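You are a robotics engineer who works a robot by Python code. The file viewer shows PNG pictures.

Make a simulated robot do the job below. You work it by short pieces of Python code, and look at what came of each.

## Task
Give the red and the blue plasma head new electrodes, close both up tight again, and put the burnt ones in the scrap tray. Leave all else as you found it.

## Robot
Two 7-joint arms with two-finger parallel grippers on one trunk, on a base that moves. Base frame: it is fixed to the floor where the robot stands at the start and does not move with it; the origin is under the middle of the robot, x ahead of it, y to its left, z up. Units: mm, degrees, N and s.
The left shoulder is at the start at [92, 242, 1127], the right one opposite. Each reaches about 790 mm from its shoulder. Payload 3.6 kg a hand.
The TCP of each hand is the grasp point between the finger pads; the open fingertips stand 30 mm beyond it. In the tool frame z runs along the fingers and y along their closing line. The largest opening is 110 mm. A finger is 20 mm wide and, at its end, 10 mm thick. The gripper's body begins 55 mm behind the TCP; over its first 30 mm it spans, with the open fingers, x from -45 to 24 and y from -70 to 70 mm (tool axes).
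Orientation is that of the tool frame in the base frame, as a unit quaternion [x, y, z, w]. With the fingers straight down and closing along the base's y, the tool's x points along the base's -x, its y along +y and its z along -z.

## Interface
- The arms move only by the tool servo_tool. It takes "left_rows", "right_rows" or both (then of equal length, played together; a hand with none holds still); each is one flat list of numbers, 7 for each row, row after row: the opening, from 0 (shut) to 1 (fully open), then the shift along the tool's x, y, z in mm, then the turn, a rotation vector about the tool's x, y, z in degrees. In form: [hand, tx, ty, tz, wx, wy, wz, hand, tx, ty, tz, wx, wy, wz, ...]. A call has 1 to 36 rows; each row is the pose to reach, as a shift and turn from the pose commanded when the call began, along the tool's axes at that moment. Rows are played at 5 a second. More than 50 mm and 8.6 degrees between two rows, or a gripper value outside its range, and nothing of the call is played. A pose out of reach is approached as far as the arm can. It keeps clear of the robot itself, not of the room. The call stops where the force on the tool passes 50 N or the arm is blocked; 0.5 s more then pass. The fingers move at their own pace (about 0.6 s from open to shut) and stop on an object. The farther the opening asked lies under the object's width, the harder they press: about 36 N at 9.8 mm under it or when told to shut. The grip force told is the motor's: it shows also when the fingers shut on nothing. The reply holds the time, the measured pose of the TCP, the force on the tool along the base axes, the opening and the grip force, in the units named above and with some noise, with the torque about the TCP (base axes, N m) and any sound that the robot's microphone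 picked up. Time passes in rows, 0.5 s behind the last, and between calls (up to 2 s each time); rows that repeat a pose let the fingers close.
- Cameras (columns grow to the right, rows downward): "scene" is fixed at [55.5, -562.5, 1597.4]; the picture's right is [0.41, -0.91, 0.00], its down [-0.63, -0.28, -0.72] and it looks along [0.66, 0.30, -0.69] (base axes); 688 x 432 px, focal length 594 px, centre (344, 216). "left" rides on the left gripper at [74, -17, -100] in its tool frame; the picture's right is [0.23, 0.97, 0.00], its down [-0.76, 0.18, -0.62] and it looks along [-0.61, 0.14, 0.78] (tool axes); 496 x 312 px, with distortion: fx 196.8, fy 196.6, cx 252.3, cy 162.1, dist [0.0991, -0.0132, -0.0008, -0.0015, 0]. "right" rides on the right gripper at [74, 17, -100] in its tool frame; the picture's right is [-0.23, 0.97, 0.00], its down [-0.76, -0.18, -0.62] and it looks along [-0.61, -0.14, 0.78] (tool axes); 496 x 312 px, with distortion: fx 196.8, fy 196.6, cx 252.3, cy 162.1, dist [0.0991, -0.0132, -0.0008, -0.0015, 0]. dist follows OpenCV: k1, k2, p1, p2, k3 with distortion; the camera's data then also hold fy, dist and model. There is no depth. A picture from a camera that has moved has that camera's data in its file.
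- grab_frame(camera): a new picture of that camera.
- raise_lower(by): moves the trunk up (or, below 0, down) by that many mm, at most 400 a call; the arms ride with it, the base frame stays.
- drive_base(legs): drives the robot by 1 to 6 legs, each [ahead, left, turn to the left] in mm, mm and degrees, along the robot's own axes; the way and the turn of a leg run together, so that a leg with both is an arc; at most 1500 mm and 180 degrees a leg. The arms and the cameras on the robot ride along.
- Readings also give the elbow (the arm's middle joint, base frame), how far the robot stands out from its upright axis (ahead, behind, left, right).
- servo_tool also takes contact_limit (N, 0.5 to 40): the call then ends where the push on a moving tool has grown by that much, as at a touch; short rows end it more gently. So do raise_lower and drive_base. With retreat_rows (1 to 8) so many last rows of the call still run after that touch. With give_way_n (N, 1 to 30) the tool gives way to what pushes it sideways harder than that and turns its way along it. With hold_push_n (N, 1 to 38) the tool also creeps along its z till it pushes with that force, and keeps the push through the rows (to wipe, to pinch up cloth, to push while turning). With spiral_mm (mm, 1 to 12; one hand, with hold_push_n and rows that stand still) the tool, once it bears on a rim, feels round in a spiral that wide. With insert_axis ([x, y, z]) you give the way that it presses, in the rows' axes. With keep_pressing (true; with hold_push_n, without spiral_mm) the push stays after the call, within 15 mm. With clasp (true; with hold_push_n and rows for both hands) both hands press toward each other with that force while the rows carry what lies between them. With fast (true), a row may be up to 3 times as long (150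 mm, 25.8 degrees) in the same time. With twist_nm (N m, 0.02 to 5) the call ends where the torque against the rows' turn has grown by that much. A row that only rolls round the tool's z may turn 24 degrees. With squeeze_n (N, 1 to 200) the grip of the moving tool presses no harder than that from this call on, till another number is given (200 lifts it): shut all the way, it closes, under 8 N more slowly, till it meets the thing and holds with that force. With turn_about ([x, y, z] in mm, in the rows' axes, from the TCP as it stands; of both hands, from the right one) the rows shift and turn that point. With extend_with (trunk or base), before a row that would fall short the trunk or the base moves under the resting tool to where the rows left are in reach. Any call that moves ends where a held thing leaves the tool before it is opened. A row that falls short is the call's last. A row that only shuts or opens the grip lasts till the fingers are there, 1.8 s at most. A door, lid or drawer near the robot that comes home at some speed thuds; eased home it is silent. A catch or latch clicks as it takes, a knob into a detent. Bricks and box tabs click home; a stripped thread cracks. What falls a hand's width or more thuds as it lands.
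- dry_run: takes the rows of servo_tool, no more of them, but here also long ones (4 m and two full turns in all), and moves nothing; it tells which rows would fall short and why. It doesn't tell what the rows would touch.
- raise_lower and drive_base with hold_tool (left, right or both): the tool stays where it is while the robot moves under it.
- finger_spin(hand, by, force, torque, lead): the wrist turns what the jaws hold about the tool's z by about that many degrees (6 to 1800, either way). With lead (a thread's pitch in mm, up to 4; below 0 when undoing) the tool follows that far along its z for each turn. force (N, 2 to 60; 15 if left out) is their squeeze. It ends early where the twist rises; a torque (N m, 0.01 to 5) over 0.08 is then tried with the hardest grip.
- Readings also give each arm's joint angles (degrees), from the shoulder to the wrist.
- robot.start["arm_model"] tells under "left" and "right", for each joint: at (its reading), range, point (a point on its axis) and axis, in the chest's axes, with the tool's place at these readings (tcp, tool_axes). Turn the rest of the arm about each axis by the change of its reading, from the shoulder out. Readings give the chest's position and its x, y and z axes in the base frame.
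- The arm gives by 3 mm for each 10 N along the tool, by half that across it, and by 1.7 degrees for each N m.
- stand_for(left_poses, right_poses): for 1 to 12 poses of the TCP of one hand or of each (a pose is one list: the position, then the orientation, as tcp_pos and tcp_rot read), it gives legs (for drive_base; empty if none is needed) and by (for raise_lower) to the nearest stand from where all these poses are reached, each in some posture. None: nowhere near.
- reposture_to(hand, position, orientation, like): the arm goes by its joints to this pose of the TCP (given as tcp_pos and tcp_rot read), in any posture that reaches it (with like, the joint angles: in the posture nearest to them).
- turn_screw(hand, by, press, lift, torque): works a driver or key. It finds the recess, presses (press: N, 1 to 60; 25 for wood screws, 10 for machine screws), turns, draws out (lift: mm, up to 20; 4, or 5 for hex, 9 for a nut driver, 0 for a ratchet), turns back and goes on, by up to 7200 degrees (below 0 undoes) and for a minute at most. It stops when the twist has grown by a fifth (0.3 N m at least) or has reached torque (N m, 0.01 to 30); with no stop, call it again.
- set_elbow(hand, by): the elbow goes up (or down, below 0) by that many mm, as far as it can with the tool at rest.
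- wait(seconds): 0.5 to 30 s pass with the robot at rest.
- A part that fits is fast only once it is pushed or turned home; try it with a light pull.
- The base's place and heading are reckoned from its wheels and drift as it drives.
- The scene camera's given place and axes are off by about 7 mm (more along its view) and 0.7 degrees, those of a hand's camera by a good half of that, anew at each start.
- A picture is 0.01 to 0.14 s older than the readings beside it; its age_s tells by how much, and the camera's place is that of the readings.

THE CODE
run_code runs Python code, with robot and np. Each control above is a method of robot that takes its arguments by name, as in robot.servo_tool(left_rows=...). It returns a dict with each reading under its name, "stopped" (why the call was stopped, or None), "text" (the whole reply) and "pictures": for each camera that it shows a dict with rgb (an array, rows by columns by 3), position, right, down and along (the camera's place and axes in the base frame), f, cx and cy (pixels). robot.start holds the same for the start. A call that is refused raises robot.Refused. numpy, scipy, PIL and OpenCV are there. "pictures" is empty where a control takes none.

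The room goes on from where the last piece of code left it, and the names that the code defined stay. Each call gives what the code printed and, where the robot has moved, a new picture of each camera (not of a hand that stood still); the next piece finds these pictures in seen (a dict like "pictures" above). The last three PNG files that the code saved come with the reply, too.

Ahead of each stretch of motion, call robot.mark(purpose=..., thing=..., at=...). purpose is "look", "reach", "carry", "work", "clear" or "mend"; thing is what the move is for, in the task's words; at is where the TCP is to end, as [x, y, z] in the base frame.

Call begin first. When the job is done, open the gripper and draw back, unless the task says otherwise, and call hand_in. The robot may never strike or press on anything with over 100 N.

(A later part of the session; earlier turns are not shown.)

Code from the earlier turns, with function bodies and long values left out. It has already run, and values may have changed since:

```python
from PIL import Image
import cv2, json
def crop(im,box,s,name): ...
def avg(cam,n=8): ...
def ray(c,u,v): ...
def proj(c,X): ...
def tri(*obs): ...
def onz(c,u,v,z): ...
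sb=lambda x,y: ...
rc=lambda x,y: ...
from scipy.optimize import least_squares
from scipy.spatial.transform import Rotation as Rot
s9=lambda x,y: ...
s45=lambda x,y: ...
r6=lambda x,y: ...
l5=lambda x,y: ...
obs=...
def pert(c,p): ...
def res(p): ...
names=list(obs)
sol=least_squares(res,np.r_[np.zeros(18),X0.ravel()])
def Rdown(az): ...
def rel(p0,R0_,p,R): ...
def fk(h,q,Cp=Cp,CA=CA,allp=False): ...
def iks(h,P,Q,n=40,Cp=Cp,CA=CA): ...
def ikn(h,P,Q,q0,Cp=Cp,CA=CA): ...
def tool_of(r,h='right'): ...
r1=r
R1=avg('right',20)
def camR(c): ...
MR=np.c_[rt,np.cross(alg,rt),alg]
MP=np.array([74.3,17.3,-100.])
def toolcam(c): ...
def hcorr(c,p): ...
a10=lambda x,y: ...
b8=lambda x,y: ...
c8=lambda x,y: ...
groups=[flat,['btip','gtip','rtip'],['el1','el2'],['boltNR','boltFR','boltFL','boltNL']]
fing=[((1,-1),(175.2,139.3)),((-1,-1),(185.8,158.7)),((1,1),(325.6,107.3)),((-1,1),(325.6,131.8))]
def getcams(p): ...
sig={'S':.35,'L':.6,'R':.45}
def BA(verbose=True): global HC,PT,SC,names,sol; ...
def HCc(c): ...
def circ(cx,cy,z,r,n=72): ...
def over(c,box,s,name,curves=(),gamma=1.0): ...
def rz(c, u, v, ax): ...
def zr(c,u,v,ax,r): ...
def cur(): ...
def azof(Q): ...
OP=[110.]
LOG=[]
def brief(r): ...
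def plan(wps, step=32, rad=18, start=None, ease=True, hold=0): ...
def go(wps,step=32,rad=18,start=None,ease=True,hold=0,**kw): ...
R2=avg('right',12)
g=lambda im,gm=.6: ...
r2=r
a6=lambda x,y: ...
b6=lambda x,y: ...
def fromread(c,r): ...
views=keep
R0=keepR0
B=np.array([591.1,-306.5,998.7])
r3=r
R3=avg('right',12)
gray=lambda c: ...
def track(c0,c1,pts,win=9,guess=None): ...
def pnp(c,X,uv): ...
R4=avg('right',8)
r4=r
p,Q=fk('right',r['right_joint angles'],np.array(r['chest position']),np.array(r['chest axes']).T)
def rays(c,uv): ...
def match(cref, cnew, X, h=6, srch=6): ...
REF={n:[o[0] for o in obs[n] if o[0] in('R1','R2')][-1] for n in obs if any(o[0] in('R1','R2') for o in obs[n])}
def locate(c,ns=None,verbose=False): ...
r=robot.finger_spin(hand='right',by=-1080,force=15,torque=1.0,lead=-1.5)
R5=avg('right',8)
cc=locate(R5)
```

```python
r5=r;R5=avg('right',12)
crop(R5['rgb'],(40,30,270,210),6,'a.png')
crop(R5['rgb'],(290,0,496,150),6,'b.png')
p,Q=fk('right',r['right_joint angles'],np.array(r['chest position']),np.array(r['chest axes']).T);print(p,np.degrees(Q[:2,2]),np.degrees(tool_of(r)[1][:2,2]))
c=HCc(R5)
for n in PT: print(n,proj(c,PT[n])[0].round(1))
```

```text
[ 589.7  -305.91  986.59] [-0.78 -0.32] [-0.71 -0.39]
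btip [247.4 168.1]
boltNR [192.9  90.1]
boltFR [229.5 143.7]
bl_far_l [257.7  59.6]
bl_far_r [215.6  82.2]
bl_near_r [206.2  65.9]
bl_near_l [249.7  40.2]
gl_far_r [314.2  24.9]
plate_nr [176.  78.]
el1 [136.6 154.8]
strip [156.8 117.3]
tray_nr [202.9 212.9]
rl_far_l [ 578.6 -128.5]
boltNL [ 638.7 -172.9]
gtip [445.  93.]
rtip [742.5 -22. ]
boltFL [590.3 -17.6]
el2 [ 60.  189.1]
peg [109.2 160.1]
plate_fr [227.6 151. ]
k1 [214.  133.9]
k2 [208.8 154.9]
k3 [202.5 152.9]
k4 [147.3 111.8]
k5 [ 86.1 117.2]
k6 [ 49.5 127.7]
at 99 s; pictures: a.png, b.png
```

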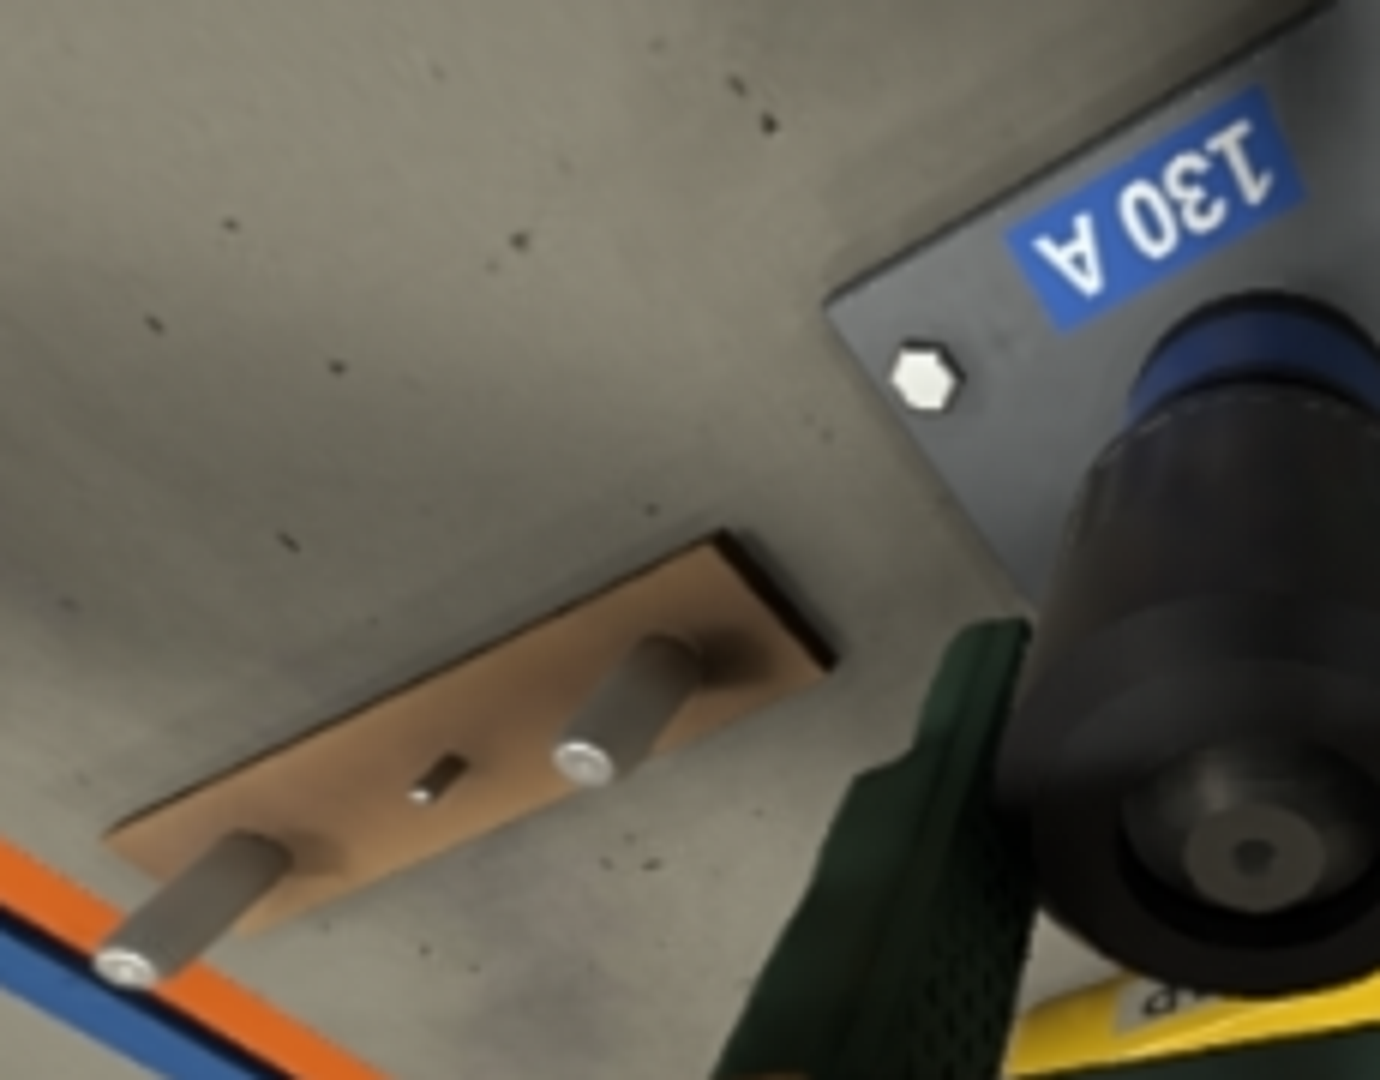

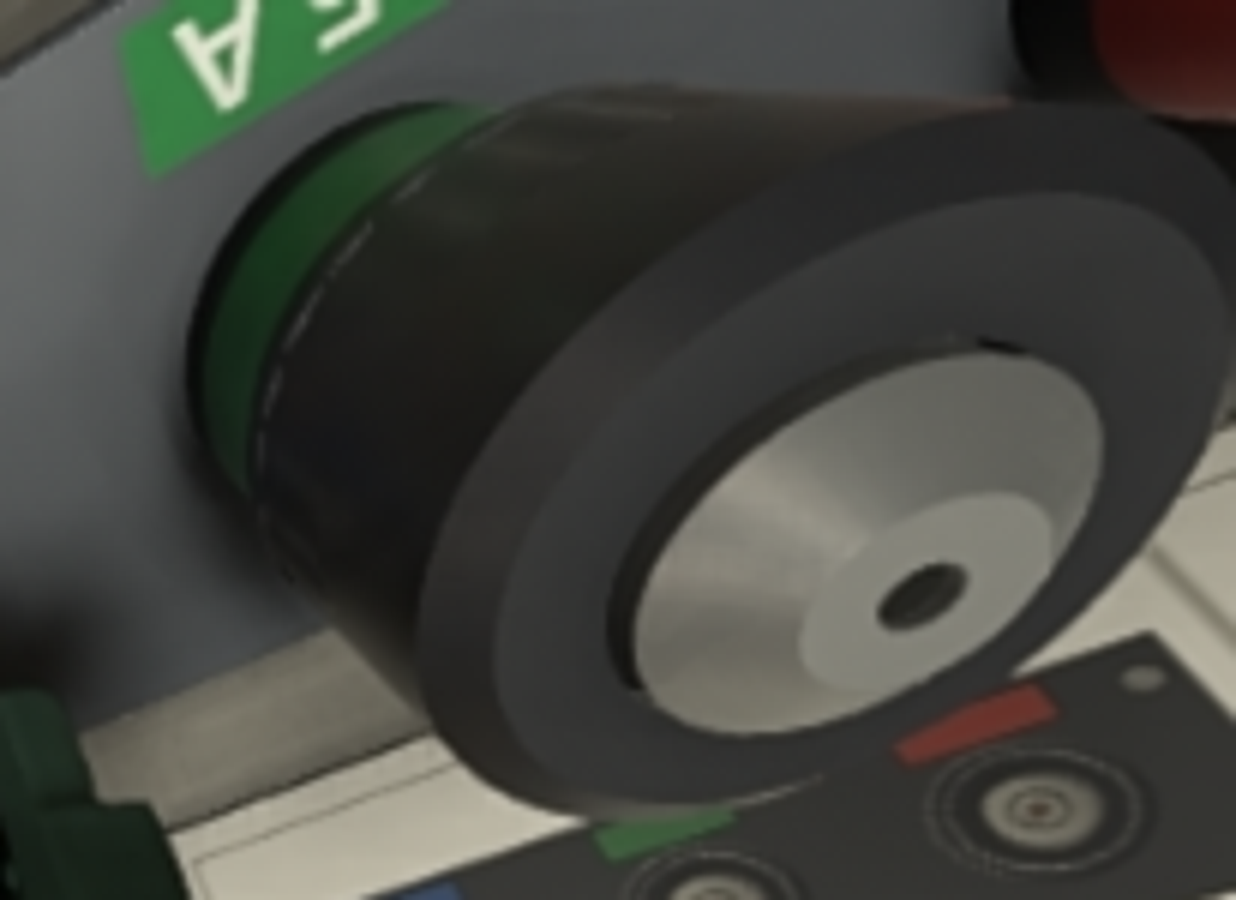

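```python
def fkr(r): return fk('right',r['right_joint angles'],np.array(r['chest position']),np.array(r['chest axes']).T)
FKO=np.array([2.2,-.4,0.])
def fuse(r,c):
    p1,Q1=fkr(r);p2,Q2=toolcam(c);p3,Q3=tool_of(r)
    U,_,Vt=np.linalg.svd(.45*Q1+.2*Q2+.35*Q3)
    return .6*(p1+FKO)+.22*p2+.18*p3,U@Vt
def withpose(c,p,Q):
    d=dict(c);d['position']=p+Q@MP;d['right'],d['down'],d['along']=(Q@MR).T;return d
for rr,c in((robot.start,R0),(r1,R1),(r2,R2),(r3,R3),(r4,R4),(r5,R5)):
    print(fuse(rr,c)[0],np.degrees(fuse(rr,c)[1][:2,2]),fkr(rr)[0]-toolcam(c)[0],fkr(rr)[0]-tool_of(rr)[0])
views.update(R=withpose(R0,*fuse(robot.start,R0)),R1=withpose(R1,*fuse(r1,R1)),R2=withpose(R2,*fuse(r2,R2)),R5=withpose(R5,*fuse(r5,R5)))
e6=lambda x,y:('R5',40+x/6-.5,30+y/6-.5)
f6=lambda x,y:('R5',290+x/6-.5,y/6-.5)
for n,o in dict(boltNR=e6(924,378),bl_far_l=e6(1308,196),bl_far_r=e6(1063,336),bl_near_r=e6(1003,237),bl_near_l=e6(1260,83),plate_nr=e6(825,311),el1=e6(583,762),el2=e6(126,967),peg=e6(420,795),strip=e6(712,540),k4=e6(651,509),k5=e6(288,542),k6=e6(68,603),gl_far_r=f6(156,180),gtip=f6(922,597),btip=e6(1255,855)).items(): obs[n].append(o)
obs['k7']=[e6(769,123),a10(848,955)];obs['k8']=[e6(737,86),a10(854,980)];obs['k9']=[e6(519,240),a10(1124,911)]
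groups[-1]+=['k7','k8','k9']
obs['plate_nr']=[o for o in obs['plate_nr'] if o[0] not in('S','L')]
def movecam(c,x):
    p,Q=toolcam(c);return withpose(c,p+x[:3],Rot.from_rotvec(np.radians(x[3:])).as_matrix()@Q)
def BA(verbose=True):
    global sol,PT,HC,SC,names,CV
    names=list(obs);hv=[k for k in views if k[0]=='R'];n0=20+6*len(hv)
    X0=np.array([PT[n] if n in PT else tri(*[(views[c],u,v) for c,u,v in obs[n]])[0] for n in names])
    pt,Qt=toolcam(views['R'])
    def cams(p):
        cs={k:(pert(c,p[:6]) if k[0]=='S' else pert(c,p[12:18])) for k,c in views.items() if k[0]!='R'}
        for i,k in enumerate(hv): cs[k]=hcorr(movecam(views[k],p[20+6*i:26+6*i]),p[6:12])
        return cs
    byv={k:(np.array([i for i,n in enumerate(names) for o in obs[n] if o[0]==k]),np.array([o[1:] for n in names for o in obs[n] if o[0]==k])) for k in views}
    gi=[[names.index(n) for n in g] for g in groups]
    def res(p):
        cs=cams(p);X=p[n0:].reshape(-1,3);r=[]
        for k,(ii,uv) in byv.items():
            if len(ii): r.append(((proj(cs[k],X[ii])-uv)/sig.get(k,.2)).ravel())
        for i,s in enumerate([1,.55,.55]): r+=[p[6*i:6*i+3]/(5*s),p[6*i+3:6*i+6]/(.45*s)]
        r.append((p[20:n0].reshape(-1,6)/np.array([.45,.45,.45,.09,.09,.09])).ravel())
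        for g in gi: z=X[g,2];r.append((z-z.mean())/.2)
        cf=hcorr(views['R'],p[6:12])
        for (sx,sy),uv in fing: r.append((proj(cf,pt+Qt@np.array([sx*(10+p[18]),sy*55,30+p[19]]))[0]-uv)/.4)
        r.append([p[18]/1,p[19]/2])
        return np.concatenate(r)
    sol=least_squares(res,np.r_[np.zeros(n0),X0.ravel()],loss='soft_l1',f_scale=1.5)
    sd=np.sqrt(np.diag(np.linalg.inv(sol.jac.T@sol.jac)))
    PT=dict(zip(names,sol.x[n0:].reshape(-1,3)));HC=sol.x[6:12];SC=sol.x[:6];CV=cams(sol.x)
    print(sol.x[:18].reshape(3,6),sd[6:12],sol.x[18:20],np.sqrt(np.mean(sol.fun**2)));print(sol.x[20:n0].reshape(-1,6))
    if verbose:
      for i,n in enumerate(names):print(n,PT[n],sd[n0+3*i:n0+3+3*i],[(c,(proj(CV[c],PT[n])[0]-[u,v]).round(1).tolist()) for c,u,v in obs[n]])
BA()
```

```text
[ 316.25 -263.71 1225.22] [0.05 0.08] [-2.37  0.73 -0.76] [-2.19 -0.25  0.8 ]
[ 587.08 -309.33 1110.18] [0.04 0.01] [-2.16 -0.56  0.03] [-1.73 -0.86 -0.62]
[ 591.66 -305.68  976.11] [-0.2 -0.1] [-1.81  0.37  0.33] [-1.78 -0.68  1.08]
[ 591.57 -307.38  976.27] [-0.24 -0.15] [-1.93  0.5  -0.39] [-2.77  1.67 -0.14]
[ 591.79 -306.5   981.3 ] [-0.77 -0.21] [-2.06  0.88  0.72] [-2.66  1.63  1.05]
[ 592.22 -306.52  986.77] [-0.75 -0.37] [-3.4   1.45 -1.37] [-2.5   0.29  0.69]
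[[-3.67 -1.46 -6.89  0.25  0.49 -0.33]
 [-0.25  1.48  0.22  0.25  0.25 -0.04]
 [ 6.4   0.3  -0.13  0.22 -0.34  0.09]] [0.33 0.28 1.52 0.09 0.09 0.1 ] [-0.5  -0.94] 0.7540700446454418
[[ 0.11 -0.    0.06 -0.04 -0.02  0.04]
 [ 0.02 -0.08 -0.37  0.05 -0.01 -0.03]
 [ 0.41 -0.28 -0.06 -0.13 -0.02 -0.03]
 [-0.94  0.4   0.44  0.03  0.    0.05]]
btip [ 591.58 -306.74  998.66] [0.37 0.31 1.59] [('S', [-0.0, -0.1]), ('R', [0.1, -0.1]), ('R1', [-0.0, -0.2]), ('R2', [-0.1, -0.0]), ('R5', [-0.3, -0.1])]
boltNR [ 544.53 -337.65  894.06] [0.44 0.39 1.78] [('S', [0.0, 0.4]), ('R', [0.3, 0.5]), ('L', [0.6, 0.1]), ('R1', [0.1, 0.1]), ('R5', [0.0, 0.1])]
boltFR [ 608.19 -360.1   894.05] [0.42 0.38 1.8 ] [('S', [0.4, 0.3]), ('R', [0.2, 0.5]), ('R1', [-0.0, -0.1]), ('R2', [-0.0, 0.1])]
bl_far_l [ 570.52 -276.38  891.36] [0.43 0.37 1.77] [('S', [-0.3, 0.2]), ('R', [-0.9, -0.2]), ('L', [-0.0, 0.0]), ('R5', [0.0, 0.0])]
bl_far_r [ 556.41 -317.67  891.38] [0.44 0.39 1.77] [('S', [0.3, -0.0]), ('R', [-0.2, -0.7]), ('L', [0.7, 1.0]), ('R5', [-0.1, -0.0])]
bl_near_r [ 541.5  -312.58  891.32] [0.44 0.38 1.77] [('S', [0.2, -0.3]), ('R', [0.4, -0.4]), ('L', [-0.3, -0.6]), ('R5', [0.0, -0.0])]
bl_near_l [ 555.94 -271.27  891.33] [0.43 0.37 1.77] [('S', [-0.1, 0.1]), ('R', [0.1, 0.1]), ('L', [-0.6, -0.3]), ('R5', [0.1, 0.0])]
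gl_far_r [ 587.93 -228.37  891.41] [0.46 0.43 1.77] [('S', [0.3, -0.1]), ('R', [-0.1, -0.3]), ('L', [-0.1, -0.4]), ('R1', [-1.2, -0.2]), ('R5', [-0.2, -0.1])]
plate_nr [ 528.1  -340.95  891.34] [0.46 0.4  1.77] [('R', [0.1, 0.6]), ('R1', [0.0, -0.1]), ('R5', [-0.0, -0.0])]
el1 [ 540.19 -420.73  921.73] [0.51 0.47 1.7 ] [('S', [0.2, 0.6]), ('R', [-0.0, 0.6]), ('R1', [-0.0, 0.1]), ('R2', [0.1, 0.1]), ('R5', [0.2, 0.1])]
strip [ 533.83 -392.17  887.93] [0.5  0.46 1.79] [('S', [-0.4, -0.3]), ('R', [-0.1, 0.2]), ('R1', [0.1, 0.1]), ('R2', [-0.3, -0.5]), ('R5', [-0.3, 0.0])]
tray_nr [ 649.19 -461.45  913.68] [2.38 0.83 3.22] [('S', [0.0, -0.1]), ('R', [-0.1, -0.5])]
rl_far_l [634.46 -97.33 891.35] [1.5  1.06 1.77] [('R', [-0.1, -0.3]), ('L', [0.1, 0.3])]
boltNL [636.08 -75.57 894.04] [1.43 1.07 1.8 ] [('R', [0.0, 0.0]), ('L', [-0.0, -0.0])]
gtip [ 622.93 -218.06  998.43] [0.42 0.45 1.59] [('S', [0.1, 0.1]), ('R1', [0.2, 0.0]), ('R2', [-0.0, -0.0]), ('R5', [0.1, 0.0])]
rtip [ 654.53 -129.02  998.54] [0.58 0.76 1.6 ] [('S', [0.1, 0.1]), ('R1', [-0.0, 0.0])]
boltFL [701.08 -98.45 894.02] [0.71 0.91 1.8 ] [('L', [-0.2, 0.5]), ('R1', [0.0, 0.0])]
el2 [ 503.8  -523.55  921.81] [0.7  0.77 1.72] [('S', [0.2, 0.1]), ('R1', [-0.0, 0.0]), ('R5', [0.0, 0.0])]
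peg [ 522.16 -472.04  900.09] [0.6  0.63 1.75] [('S', [0.1, 0.1]), ('R1', [0.1, -0.0]), ('R', [-0.3, 0.2]), ('R2', [-0.1, 0.1]), ('R5', [0.0, 0.1])]
plate_fr [ 614.62 -371.75  891.23] [0.44 0.42 1.77] [('S', [-0.6, -0.7]), ('R1', [-0.1, -0.3]), ('R', [0.3, 0.1]), ('R2', [0.2, 0.1])]
k1 [ 590.9  -369.86  881.36] [0.43 0.4  1.79] [('R1', [0.1, -0.1]), ('R2', [0.0, 0.0]), ('S', [-0.4, -0.2])]
k2 [ 604.88 -399.69  881.39] [0.45 0.47 1.8 ] [('R1', [-0.1, 0.1]), ('R2', [0.1, -0.1])]
k3 [ 597.24 -402.74  881.39] [0.46 0.48 1.8 ] [('R1', [-0.1, 0.2]), ('R2', [0.1, -0.1])]
k4 [ 523.43 -398.44  881.4 ] [0.51 0.46 1.78] [('R1', [0.1, 0.1]), ('R2', [0.1, -0.1]), ('S', [-0.3, -0.0]), ('R5', [0.1, -0.0])]
k5 [ 482.09 -449.95  881.41] [0.65 0.62 1.79] [('R1', [-0.2, -0.1]), ('R2', [0.1, -0.0]), ('R5', [-0.1, -0.0])]
k6 [ 459.88 -490.54  881.38] [0.75 0.75 1.79] [('R1', [-0.1, -0.0]), ('R2', [-0.0, -0.0]), ('R5', [-0.1, 0.1])]
k7 [ 508.41 -327.73  881.45] [0.5  0.39 1.79] [('R5', [-0.0, -0.1]), ('R1', [0.0, -0.2])]
k8 [ 503.09 -326.78  881.41] [0.51 0.4  1.8 ] [('R5', [0.1, -0.0]), ('R1', [0.3, 0.1])]
k9 [ 489.56 -369.9   881.41] [0.56 0.48 1.79] [('R5', [0.1, -0.0]), ('R1', [0.2, 0.1])]
at 99 s; pictures: none, as the robot has not moved
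```

```python
B=PT['btip'].copy();RD=PT['rtip'].copy();ZT=881.4
wv=(RD-B)[:2];wv/=np.linalg.norm(wv);nv=np.array([wv[1],-wv[0]]);AZ=float(np.degrees(np.arctan2(nv[1],nv[0])));print(AZ)
def spot(d,w,z): return np.r_[B[:2]+d*nv+w*wv,z]
LAST=[r5]
def frame(n=1):
    c=avg('right',n);return withpose(c,*fuse(LAST[0],c))
def cur(): return toolcam(frame())
def brief(r):
    LAST[0]=r;p,Q=cur();LOG.append((r,p,Q))
    print('t',r['t'],'stop',r['stopped'],'| tcp',p.round(2),'az %.1f'%azof(Q),'tilt',np.degrees(Q[:2,2]).round(2),'| F',r.get('right_mean force',r['right_contact_force']),'T',r['right_torque'],'open',r['right_opening'],'grip',r['right_grasp_force'],'j',np.round(r['right_joint angles']).astype(int).tolist())
    keys=('t:','left_','right_','trunk','robot x','stands','chest','right joints')
    ex=[l for l in r['text'].split('\n') if not l.startswith(keys)]
    if ex: print('   >>',ex)
def at(p,z): return np.array([p[0],p[1],z],float)
PK={'outer':spot(-155,-40,0),'inner':spot(-155,42,0),'shield':spot(-98,-65,0),'nozzle':spot(-98,-5,0),'ring':spot(-98,55,0)}
OP[0]=0;p,Q=cur()
robot.mark(purpose='carry',thing='outer cap of the blue plasma head',at=list(at(PK['outer'],934)))
r=go([(at(p,1075),146,0),(at(PK['outer'],1062),85,0),(at(PK['outer'],941),71,0)],rad=14,step=36,squeeze_n=15)
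R6=frame(8)
```

```text
-19.503120124790687
t 102.4 stop None | tcp [ 431.76 -292.2   940.37] az 71.1 tilt [-0.04 -0.13] | F [-0.8, -0.5, 0.0] T [-0.01, -0.02, -0.04] open 53.7 grip 13.1 j [115, 65, -106, 122, -118, 102, -47]
at 102 s; pictures: scene, right
```

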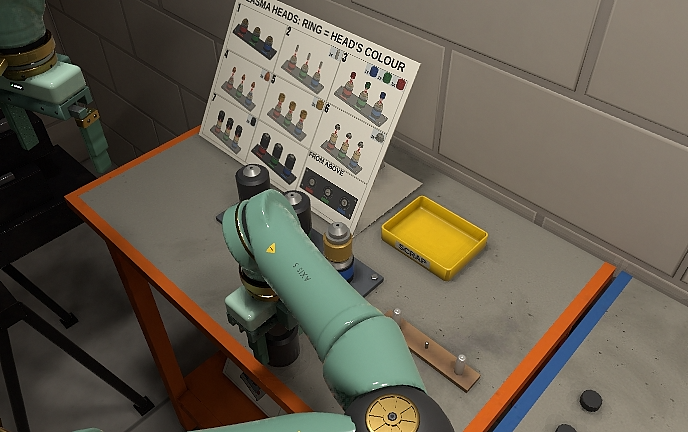

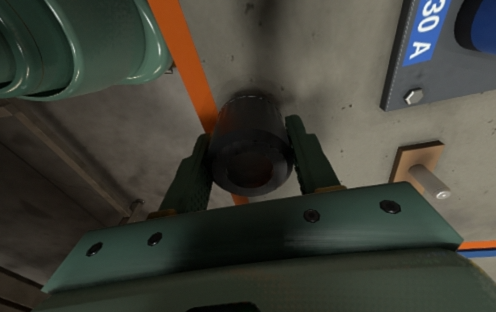

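```python
c=HCc(R6)
for u,v in[(175,0),(196,45),(213,88)]:
    X=onz(c,u,v,ZT);print((X[:2]-B[:2])@nv,(X[:2]-B[:2])@wv)
p,Q=cur()
over(c,(150,40,350,220),5,'a.png',[circ(p[0],p[1],ZT,26.5),circ(p[0],p[1],p[2]-52.75,25)],.7)
S2=avg('scene',12);Sc=pert(S2,SC)
over(Sc,(305,210,375,295),13,'b.png',[circ(B[0],B[1],998.6,7)],.8)
```

```text
-182.26057003525247 42.71627154440165
-179.31699145095283 19.63117259768855
-177.8960945554101 -9.137680475278012
at 102 s; pictures: a.png, b.png
```

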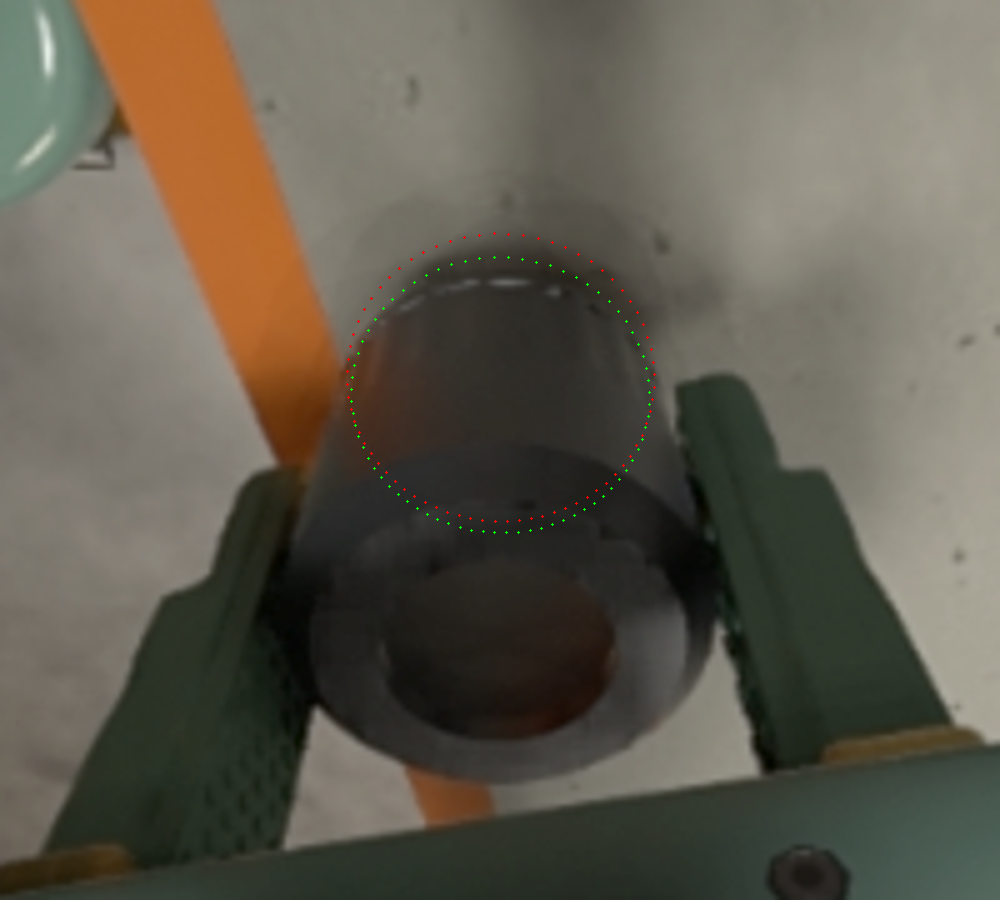

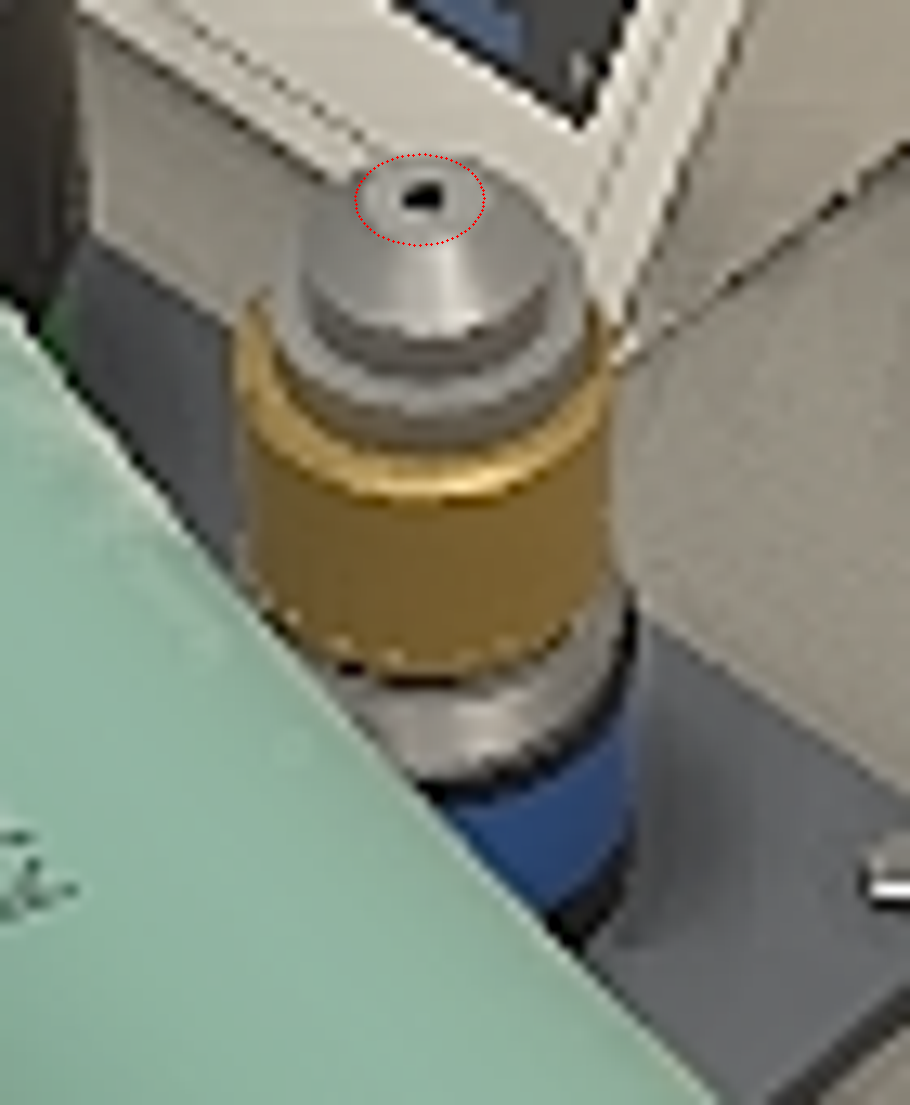

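```python
PK={'outer':spot(-147,-40,0),'inner':spot(-148,42,0),'shield':spot(-93,-70,0),'nozzle':spot(-93,-8,0),'ring':spot(-93,54,0)}
robot.mark(purpose='carry',thing='outer cap of the blue plasma head',at=list(at(PK['outer'],934)))
r=go([(at(PK['outer'],938.5),71,0),(at(PK['outer'],929),71,0)],step=2.5,rad=2,ease=False,contact_limit=3)
R7=frame(8)
s13=lambda x,y:(305+x/13-.5,210+y/13-.5)
for x,y in [(300,265),(552,265),(270,300),(587,300),(233,365),(617,365),(245,540),(611,540),(637,610)]: print(rz(Sc,*s13(x,y),B))
for x,y,r_ in [(425,335,14),(425,378,14),(425,415,17.5),(425,455,17.5),(425,500,21.3),(425,680,21.3),(430,785,22.5)]: print(r_,zr(Sc,*s13(x,y),B,r_)[0])
```

```text
t 104.4 stop None | tcp [ 439.35 -296.3   929.44] az 71.1 tilt [-0.05 -0.1 ] | F [-0.2, -0.1, -0.9] T [-0.02, 0.04, 0.01] open 53.7 grip 13.4 j [114, 65, -106, 120, -119, 100, -47]
(13.35, 989.2)
(14.34, 988.3)
(16.8, 984.0)
(18.18, 983.0)
(21.21, 974.1)
(21.51, 972.8)
(20.78, 945.5)
(20.88, 944.1)
(23.88, 932.4)
14 991.8
14 985.1
17.5 982.9
17.5 976.6
21.3 973.5
21.3 944.0
22.5 927.5
at 104 s; pictures: scene, right
```

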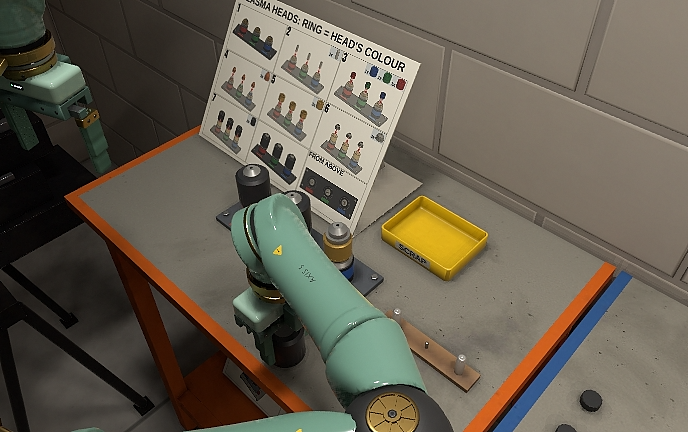

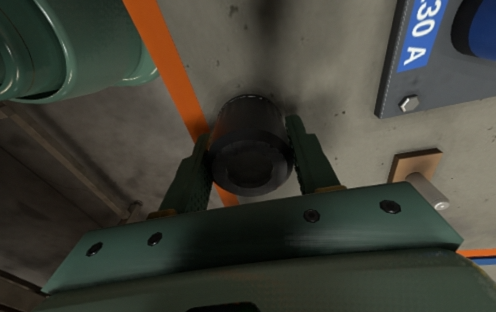

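```python
r=go([(at(PK['outer'],920),71,0)],step=1.5,ease=False,contact_limit=3)
R8=frame(8)
crop(g(R7['rgb'],.7),(170,60,330,210),5,'a.png');crop(g(R8['rgb'],.7),(170,60,330,210),5,'b.png')
```

```text
t 106.3 stop stopped in row 7 (right hand): the force on the tool changed by as much as was asked; the commanded pose now lies on the row's line, as far along as the tool got | tcp [ 440.69 -295.76  924.63] az 71.1 tilt [-0.01 -0.12] | F [0.9, 0.4, -0.7] T [0.03, -0.01, -0.03] open 53.7 grip 12.7 j [113, 64, -106, 120, -119, 100, -47]
   >> ["stopped in row 7 (right hand): the force on the tool changed by as much as was asked; the commanded pose now lies on the row's line, as far along as the tool got"]
at 106 s; pictures: scene, right, a.png, b.png
```

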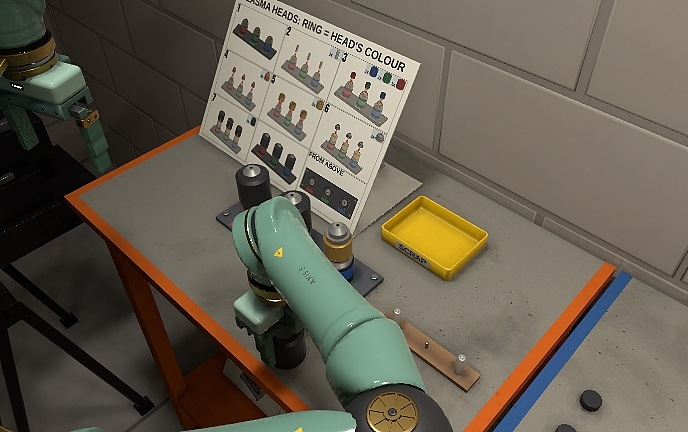

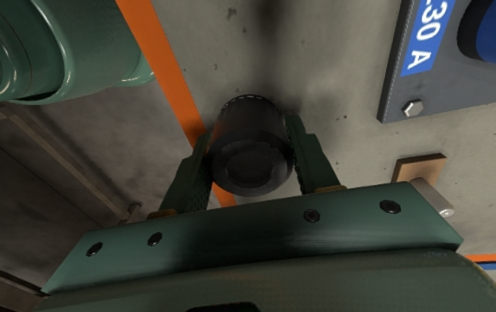

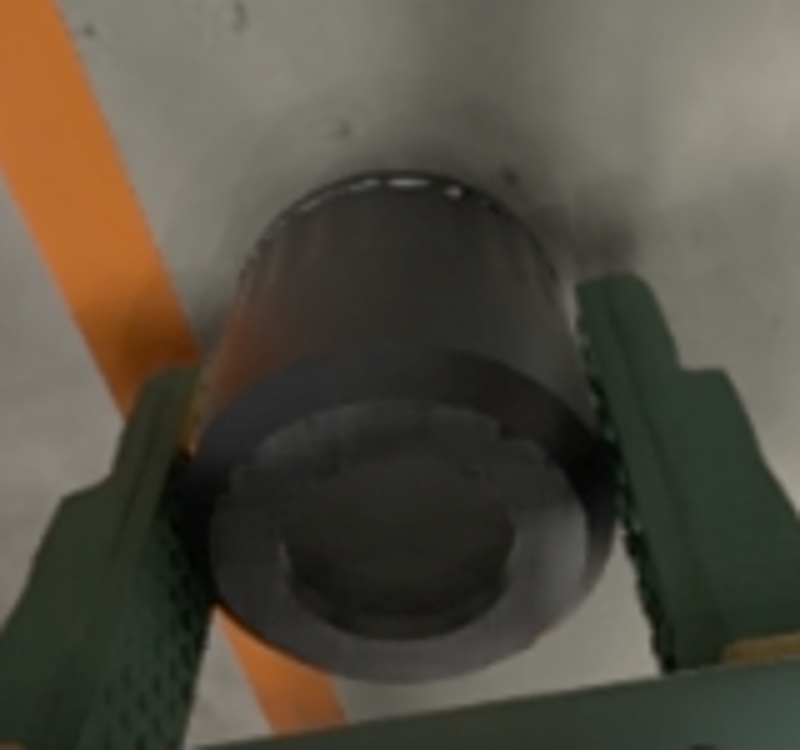

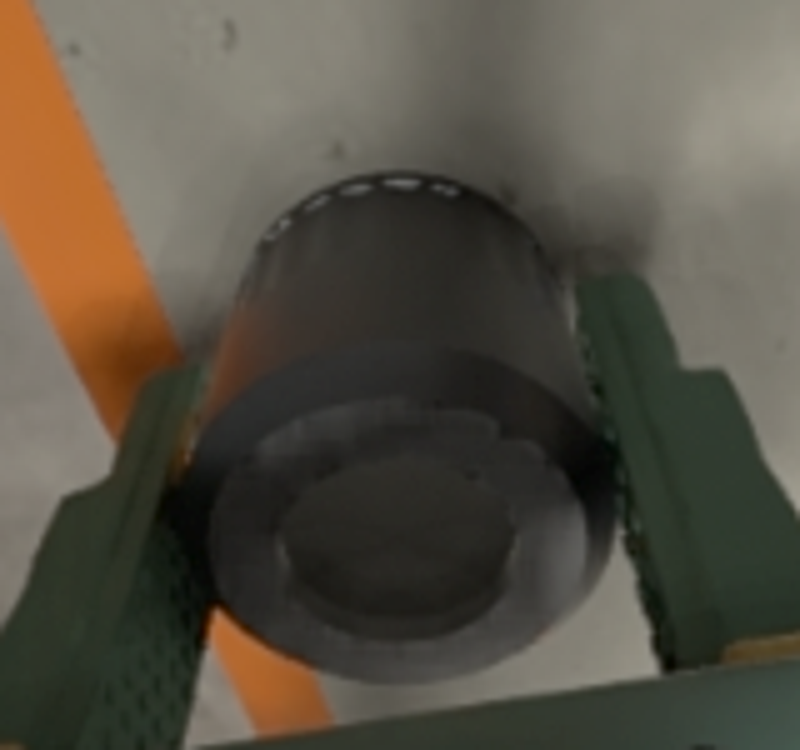

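```python
PARK={}
PARK['outer']=cur()
def release_go(op,wps,**kw):
    # open in place, then flow on along the waypoints
    OP[0]=op
    pk={k:kw.pop(k) for k in('step','rad') if k in kw}
    rows=[op/110,0,0,0,0,0,0]+plan(wps,**pk)
    r=robot.servo_tool(right_rows=rows,**kw);OP[0]=wps[-1][2];brief(r);return r
p,Q=cur()
robot.mark(purpose='reach',thing='shield of the blue plasma head',at=list(at(B,1014)))
r=release_go(68,[(at(p,1005),68,68),(at(B,1062),AZ,44),(at(B,1014),AZ,44)],step=36,rad=25)
REF={n:[o[0] for o in obs[n] if o[0] in('R1','R2','R5')] for n in obs if any(o[0] in('R1','R2','R5') for o in obs[n])}
def pnp(c,X,uv,sp=.6,sr=.12):
    s=least_squares(lambda x:np.r_[(proj(HCc(movecam(c,x)),X)-uv).ravel()/.2,x[:3]/sp,x[3:]/sr],np.zeros(6),loss='soft_l1')
    return s.x,np.sqrt(np.mean((s.fun[:-6]*.2)**2))
def locate(c,verbose=False,skip=('btip',)):
    X=[];U=[];used=[];c0=HCc(c)
    for n in REF:
        if n in skip or (PT[n]-c0['position'])@c0['along']<30:continue
        best=None
        for k in REF[n]:
            m=match(CV[k],c0,PT[n],h=5,srch=4)
            if m and (best is None or m[1]>best[1]): best=m
        if best and best[1]>.86: X.append(PT[n]);U.append(best[0]);used.append(n)
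    if len(X)<3: print('not located',len(X));return c
    X=np.array(X);U=np.array(U);x,e=pnp(c,X,U)
    ok=np.linalg.norm(proj(HCc(movecam(c,x)),X)-U,axis=1)<.7
    if ok.sum()>=3: x,e=pnp(c,X[ok],U[ok])
    cc=movecam(c,x);p,Q=toolcam(cc)
    print('located',ok.sum(),'of',len(X),'tcp',p,'shift',x[:3],'rot',x[3:],'rms %.2f'%e)
    if verbose: print([(n,(proj(HCc(cc),x_)[0]-u).round(1).tolist()) for n,x_,u in zip(used,X,U)])
    return cc
def tips(c,op):
    p,Q=toolcam(c);return np.array([p+Q@np.array([x,s*op/2,29.1]) for s in(-1,1) for x in np.linspace(-9.5,9.5,12)])
R9=locate(frame(10),True)
over(HCc(R9),(180,60,330,190),8,'a.png',[circ(B[0],B[1],z,r_) for z,r_ in [(998.6,7),(991.5,14),(983,17.5),(976.6,17.5),(973.5,21.3),(944,21.3)]]+[tips(R9,44)],.7)
```

```text
t 111.1 stop None | tcp [ 591.25 -306.75 1014.58] az -19.8 tilt [-0.11  0.2 ] | F [-0.2, -0.3, 0.4] T [0.01, -0.01, -0.02] open 44.4 grip 0.2 j [114, 44, -95, 76, -121, 117, 13]
located 15 of 15 tcp [ 591.26 -306.69 1015.18] shift [0.01 0.06 0.6 ] rot [ 0.11 -0.06 -0.09] rms 0.11
[('boltNR', [0.0, -0.0]), ('boltFR', [-0.0, 0.0]), ('el1', [-0.1, 0.1]), ('strip', [-0.0, -0.0]), ('gtip', [-0.0, -0.1]), ('boltFL', [-0.1, 0.2]), ('peg', [0.2, 0.0]), ('plate_fr', [-0.2, -0.0]), ('k1', [0.2, -0.1]), ('k2', [0.1, 0.1]), ('k3', [-0.0, -0.0]), ('k4', [-0.0, -0.0]), ('k5', [-0.1, 0.1]), ('k6', [-0.1, 0.1]), ('k9', [0.2, -0.3])]
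at 111 s; pictures: scene, right, a.png
```

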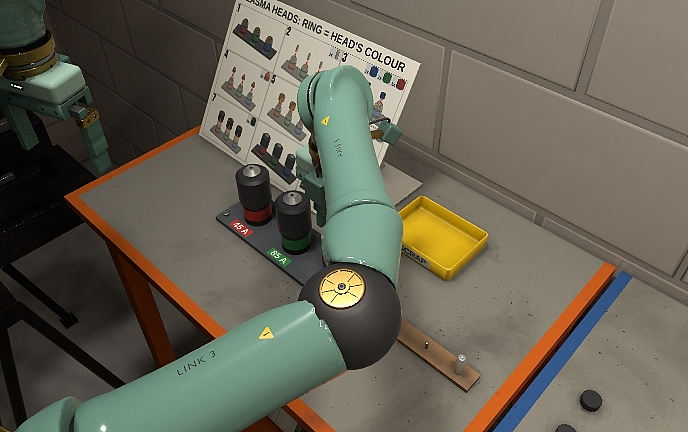

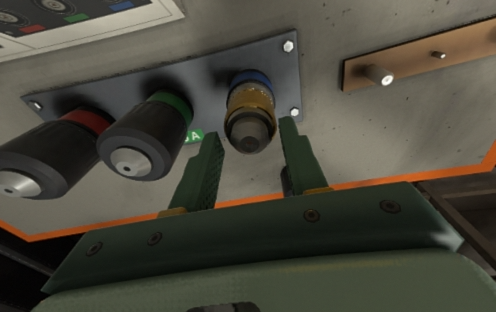

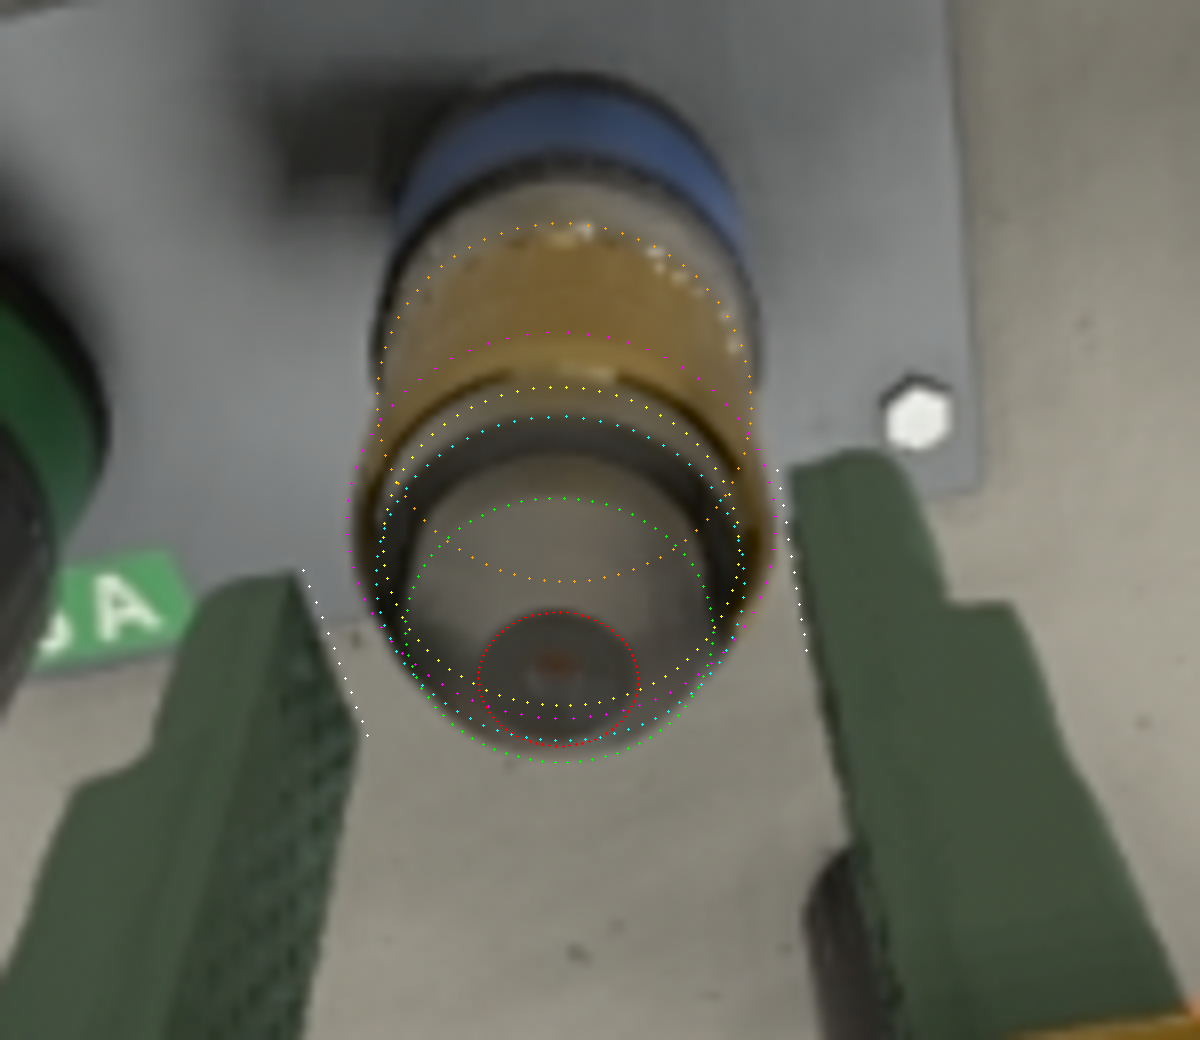

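```python
def tile(items,name,s=14,h=20):
    ims=[]
    for im,(u,v) in items:
        ims.append(np.asarray(Image.fromarray(g(im,.75)).crop((u-h,v-h,u+h,v+h)).resize((2*h*s,2*h*s),Image.BICUBIC)))
    Image.fromarray(np.vstack([np.hstack(ims[i:i+2]) for i in range(0,len(ims),2)])).save(name)
tile([(R1['rgb'],(178,150)),(R1['rgb'],(330,120)),(R9['rgb'],(218,142)),(R9['rgb'],(283,130))],'a.png')
tile([(R0['rgb'],(178,150)),(R0['rgb'],(330,120)),(R2['rgb'],(203,145)),(R2['rgb'],(298,126))],'b.png')
```

```text
at 111 s; pictures: a.png, b.png
```

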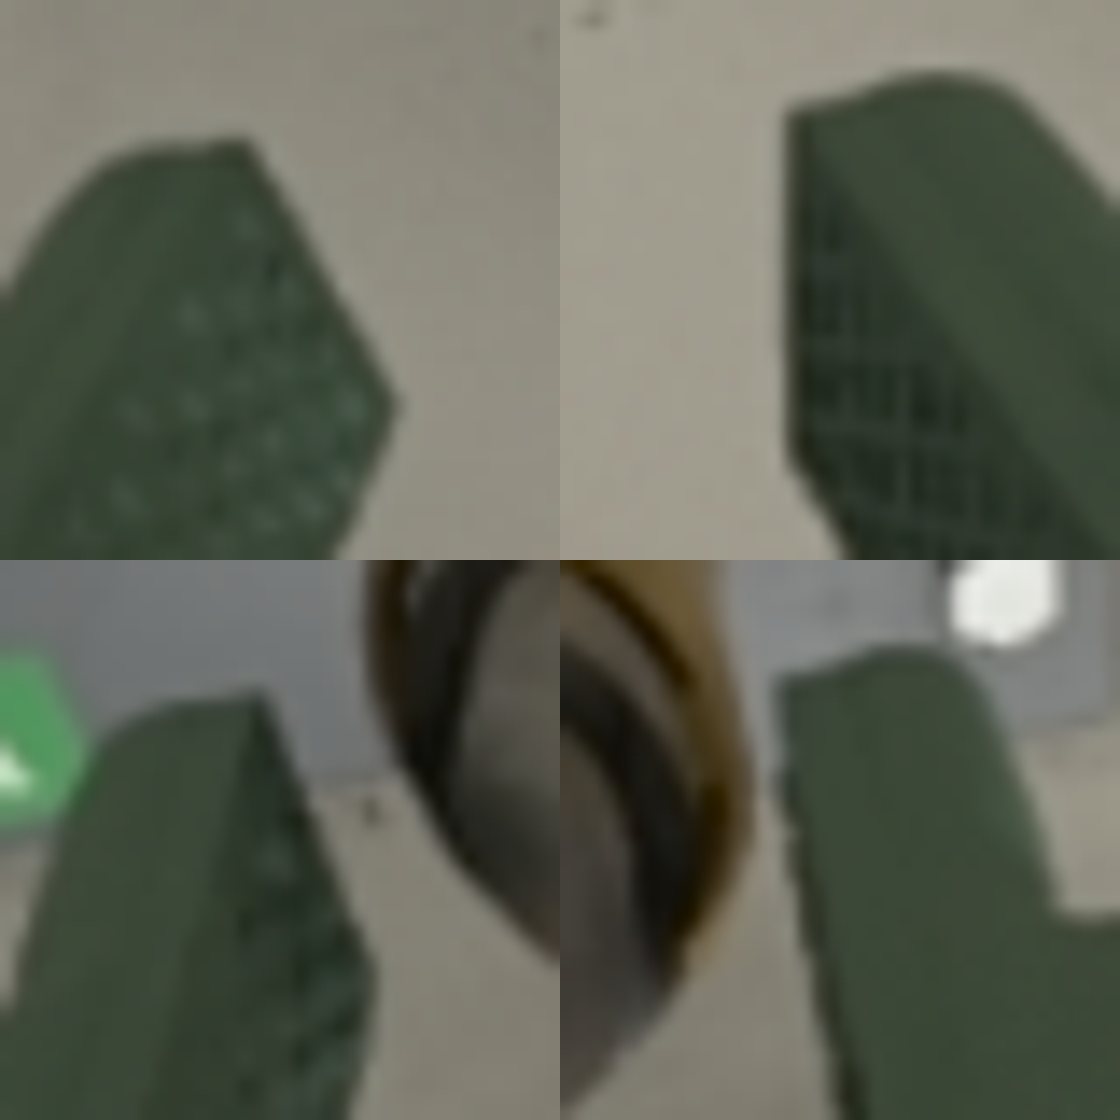

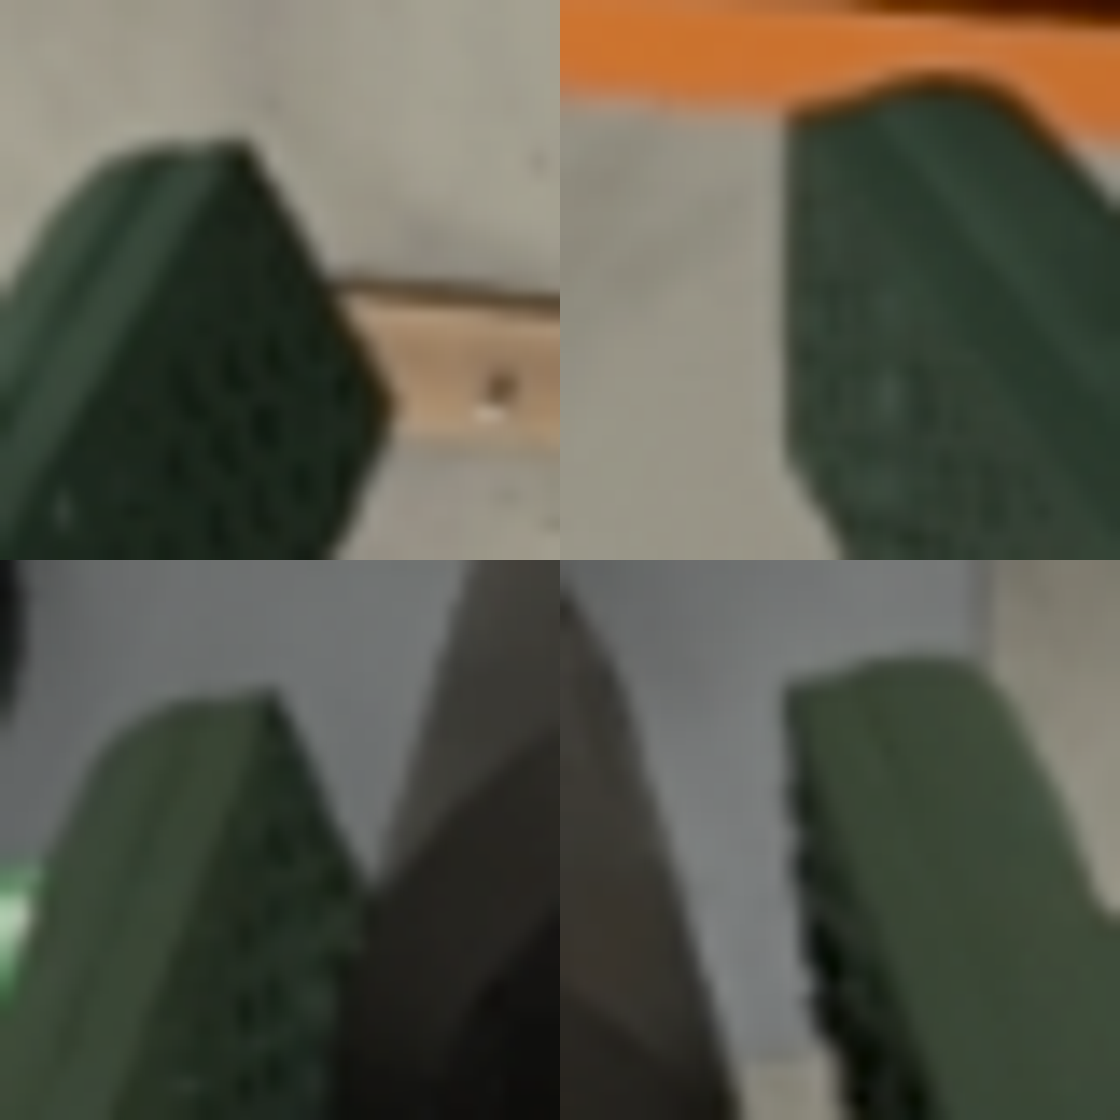

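```python
T=lambda u,v,x,y:(u-20+(x%560)/14-.5,v-20+(y%560)/14-.5)
fo=[(110.1,1,-1,T(178,150,247,134)),(110.1,-1,-1,T(178,150,404,404)),(110.1,1,1,T(330,120,785,107)),(110.1,-1,1,T(330,120,786,455)),
(44.4,1,-1,T(218,142,266,685)),(44.4,-1,-1,T(218,142,378,975)),(44.4,1,1,T(283,130,775,678)),
(66.5,1,-1,T(203,145,276,686)),(66.5,1,1,T(298,126,781,685))]
c=HCc(views['R']);pt,Qt=toolcam(views['R'])
def f(x): return np.concatenate([proj(c,pt+Qt@np.array([x[0]+sx*x[3],x[1]+sy*(op/2+x[4]),x[2]]))[0]-uv for op,sx,sy,uv in fo])
s=least_squares(f,[0,0,30,10,0]);print(s.x,s.fun, .15*np.sqrt(np.diag(np.linalg.inv(s.jac.T@s.jac))))
```

```text
[-1.04 -0.26 31.3   9.69  0.94] [-0.01 -0.15 -0.08  0.28  0.09  0.04 -0.23 -0.41 -0.06  0.24  0.06  0.23 -0.07 -0.15  0.2   0.01  0.09 -0.05] [0.2  0.06 0.34 0.05 0.11]
at 111 s; pictures: none, as the robot has not moved
```

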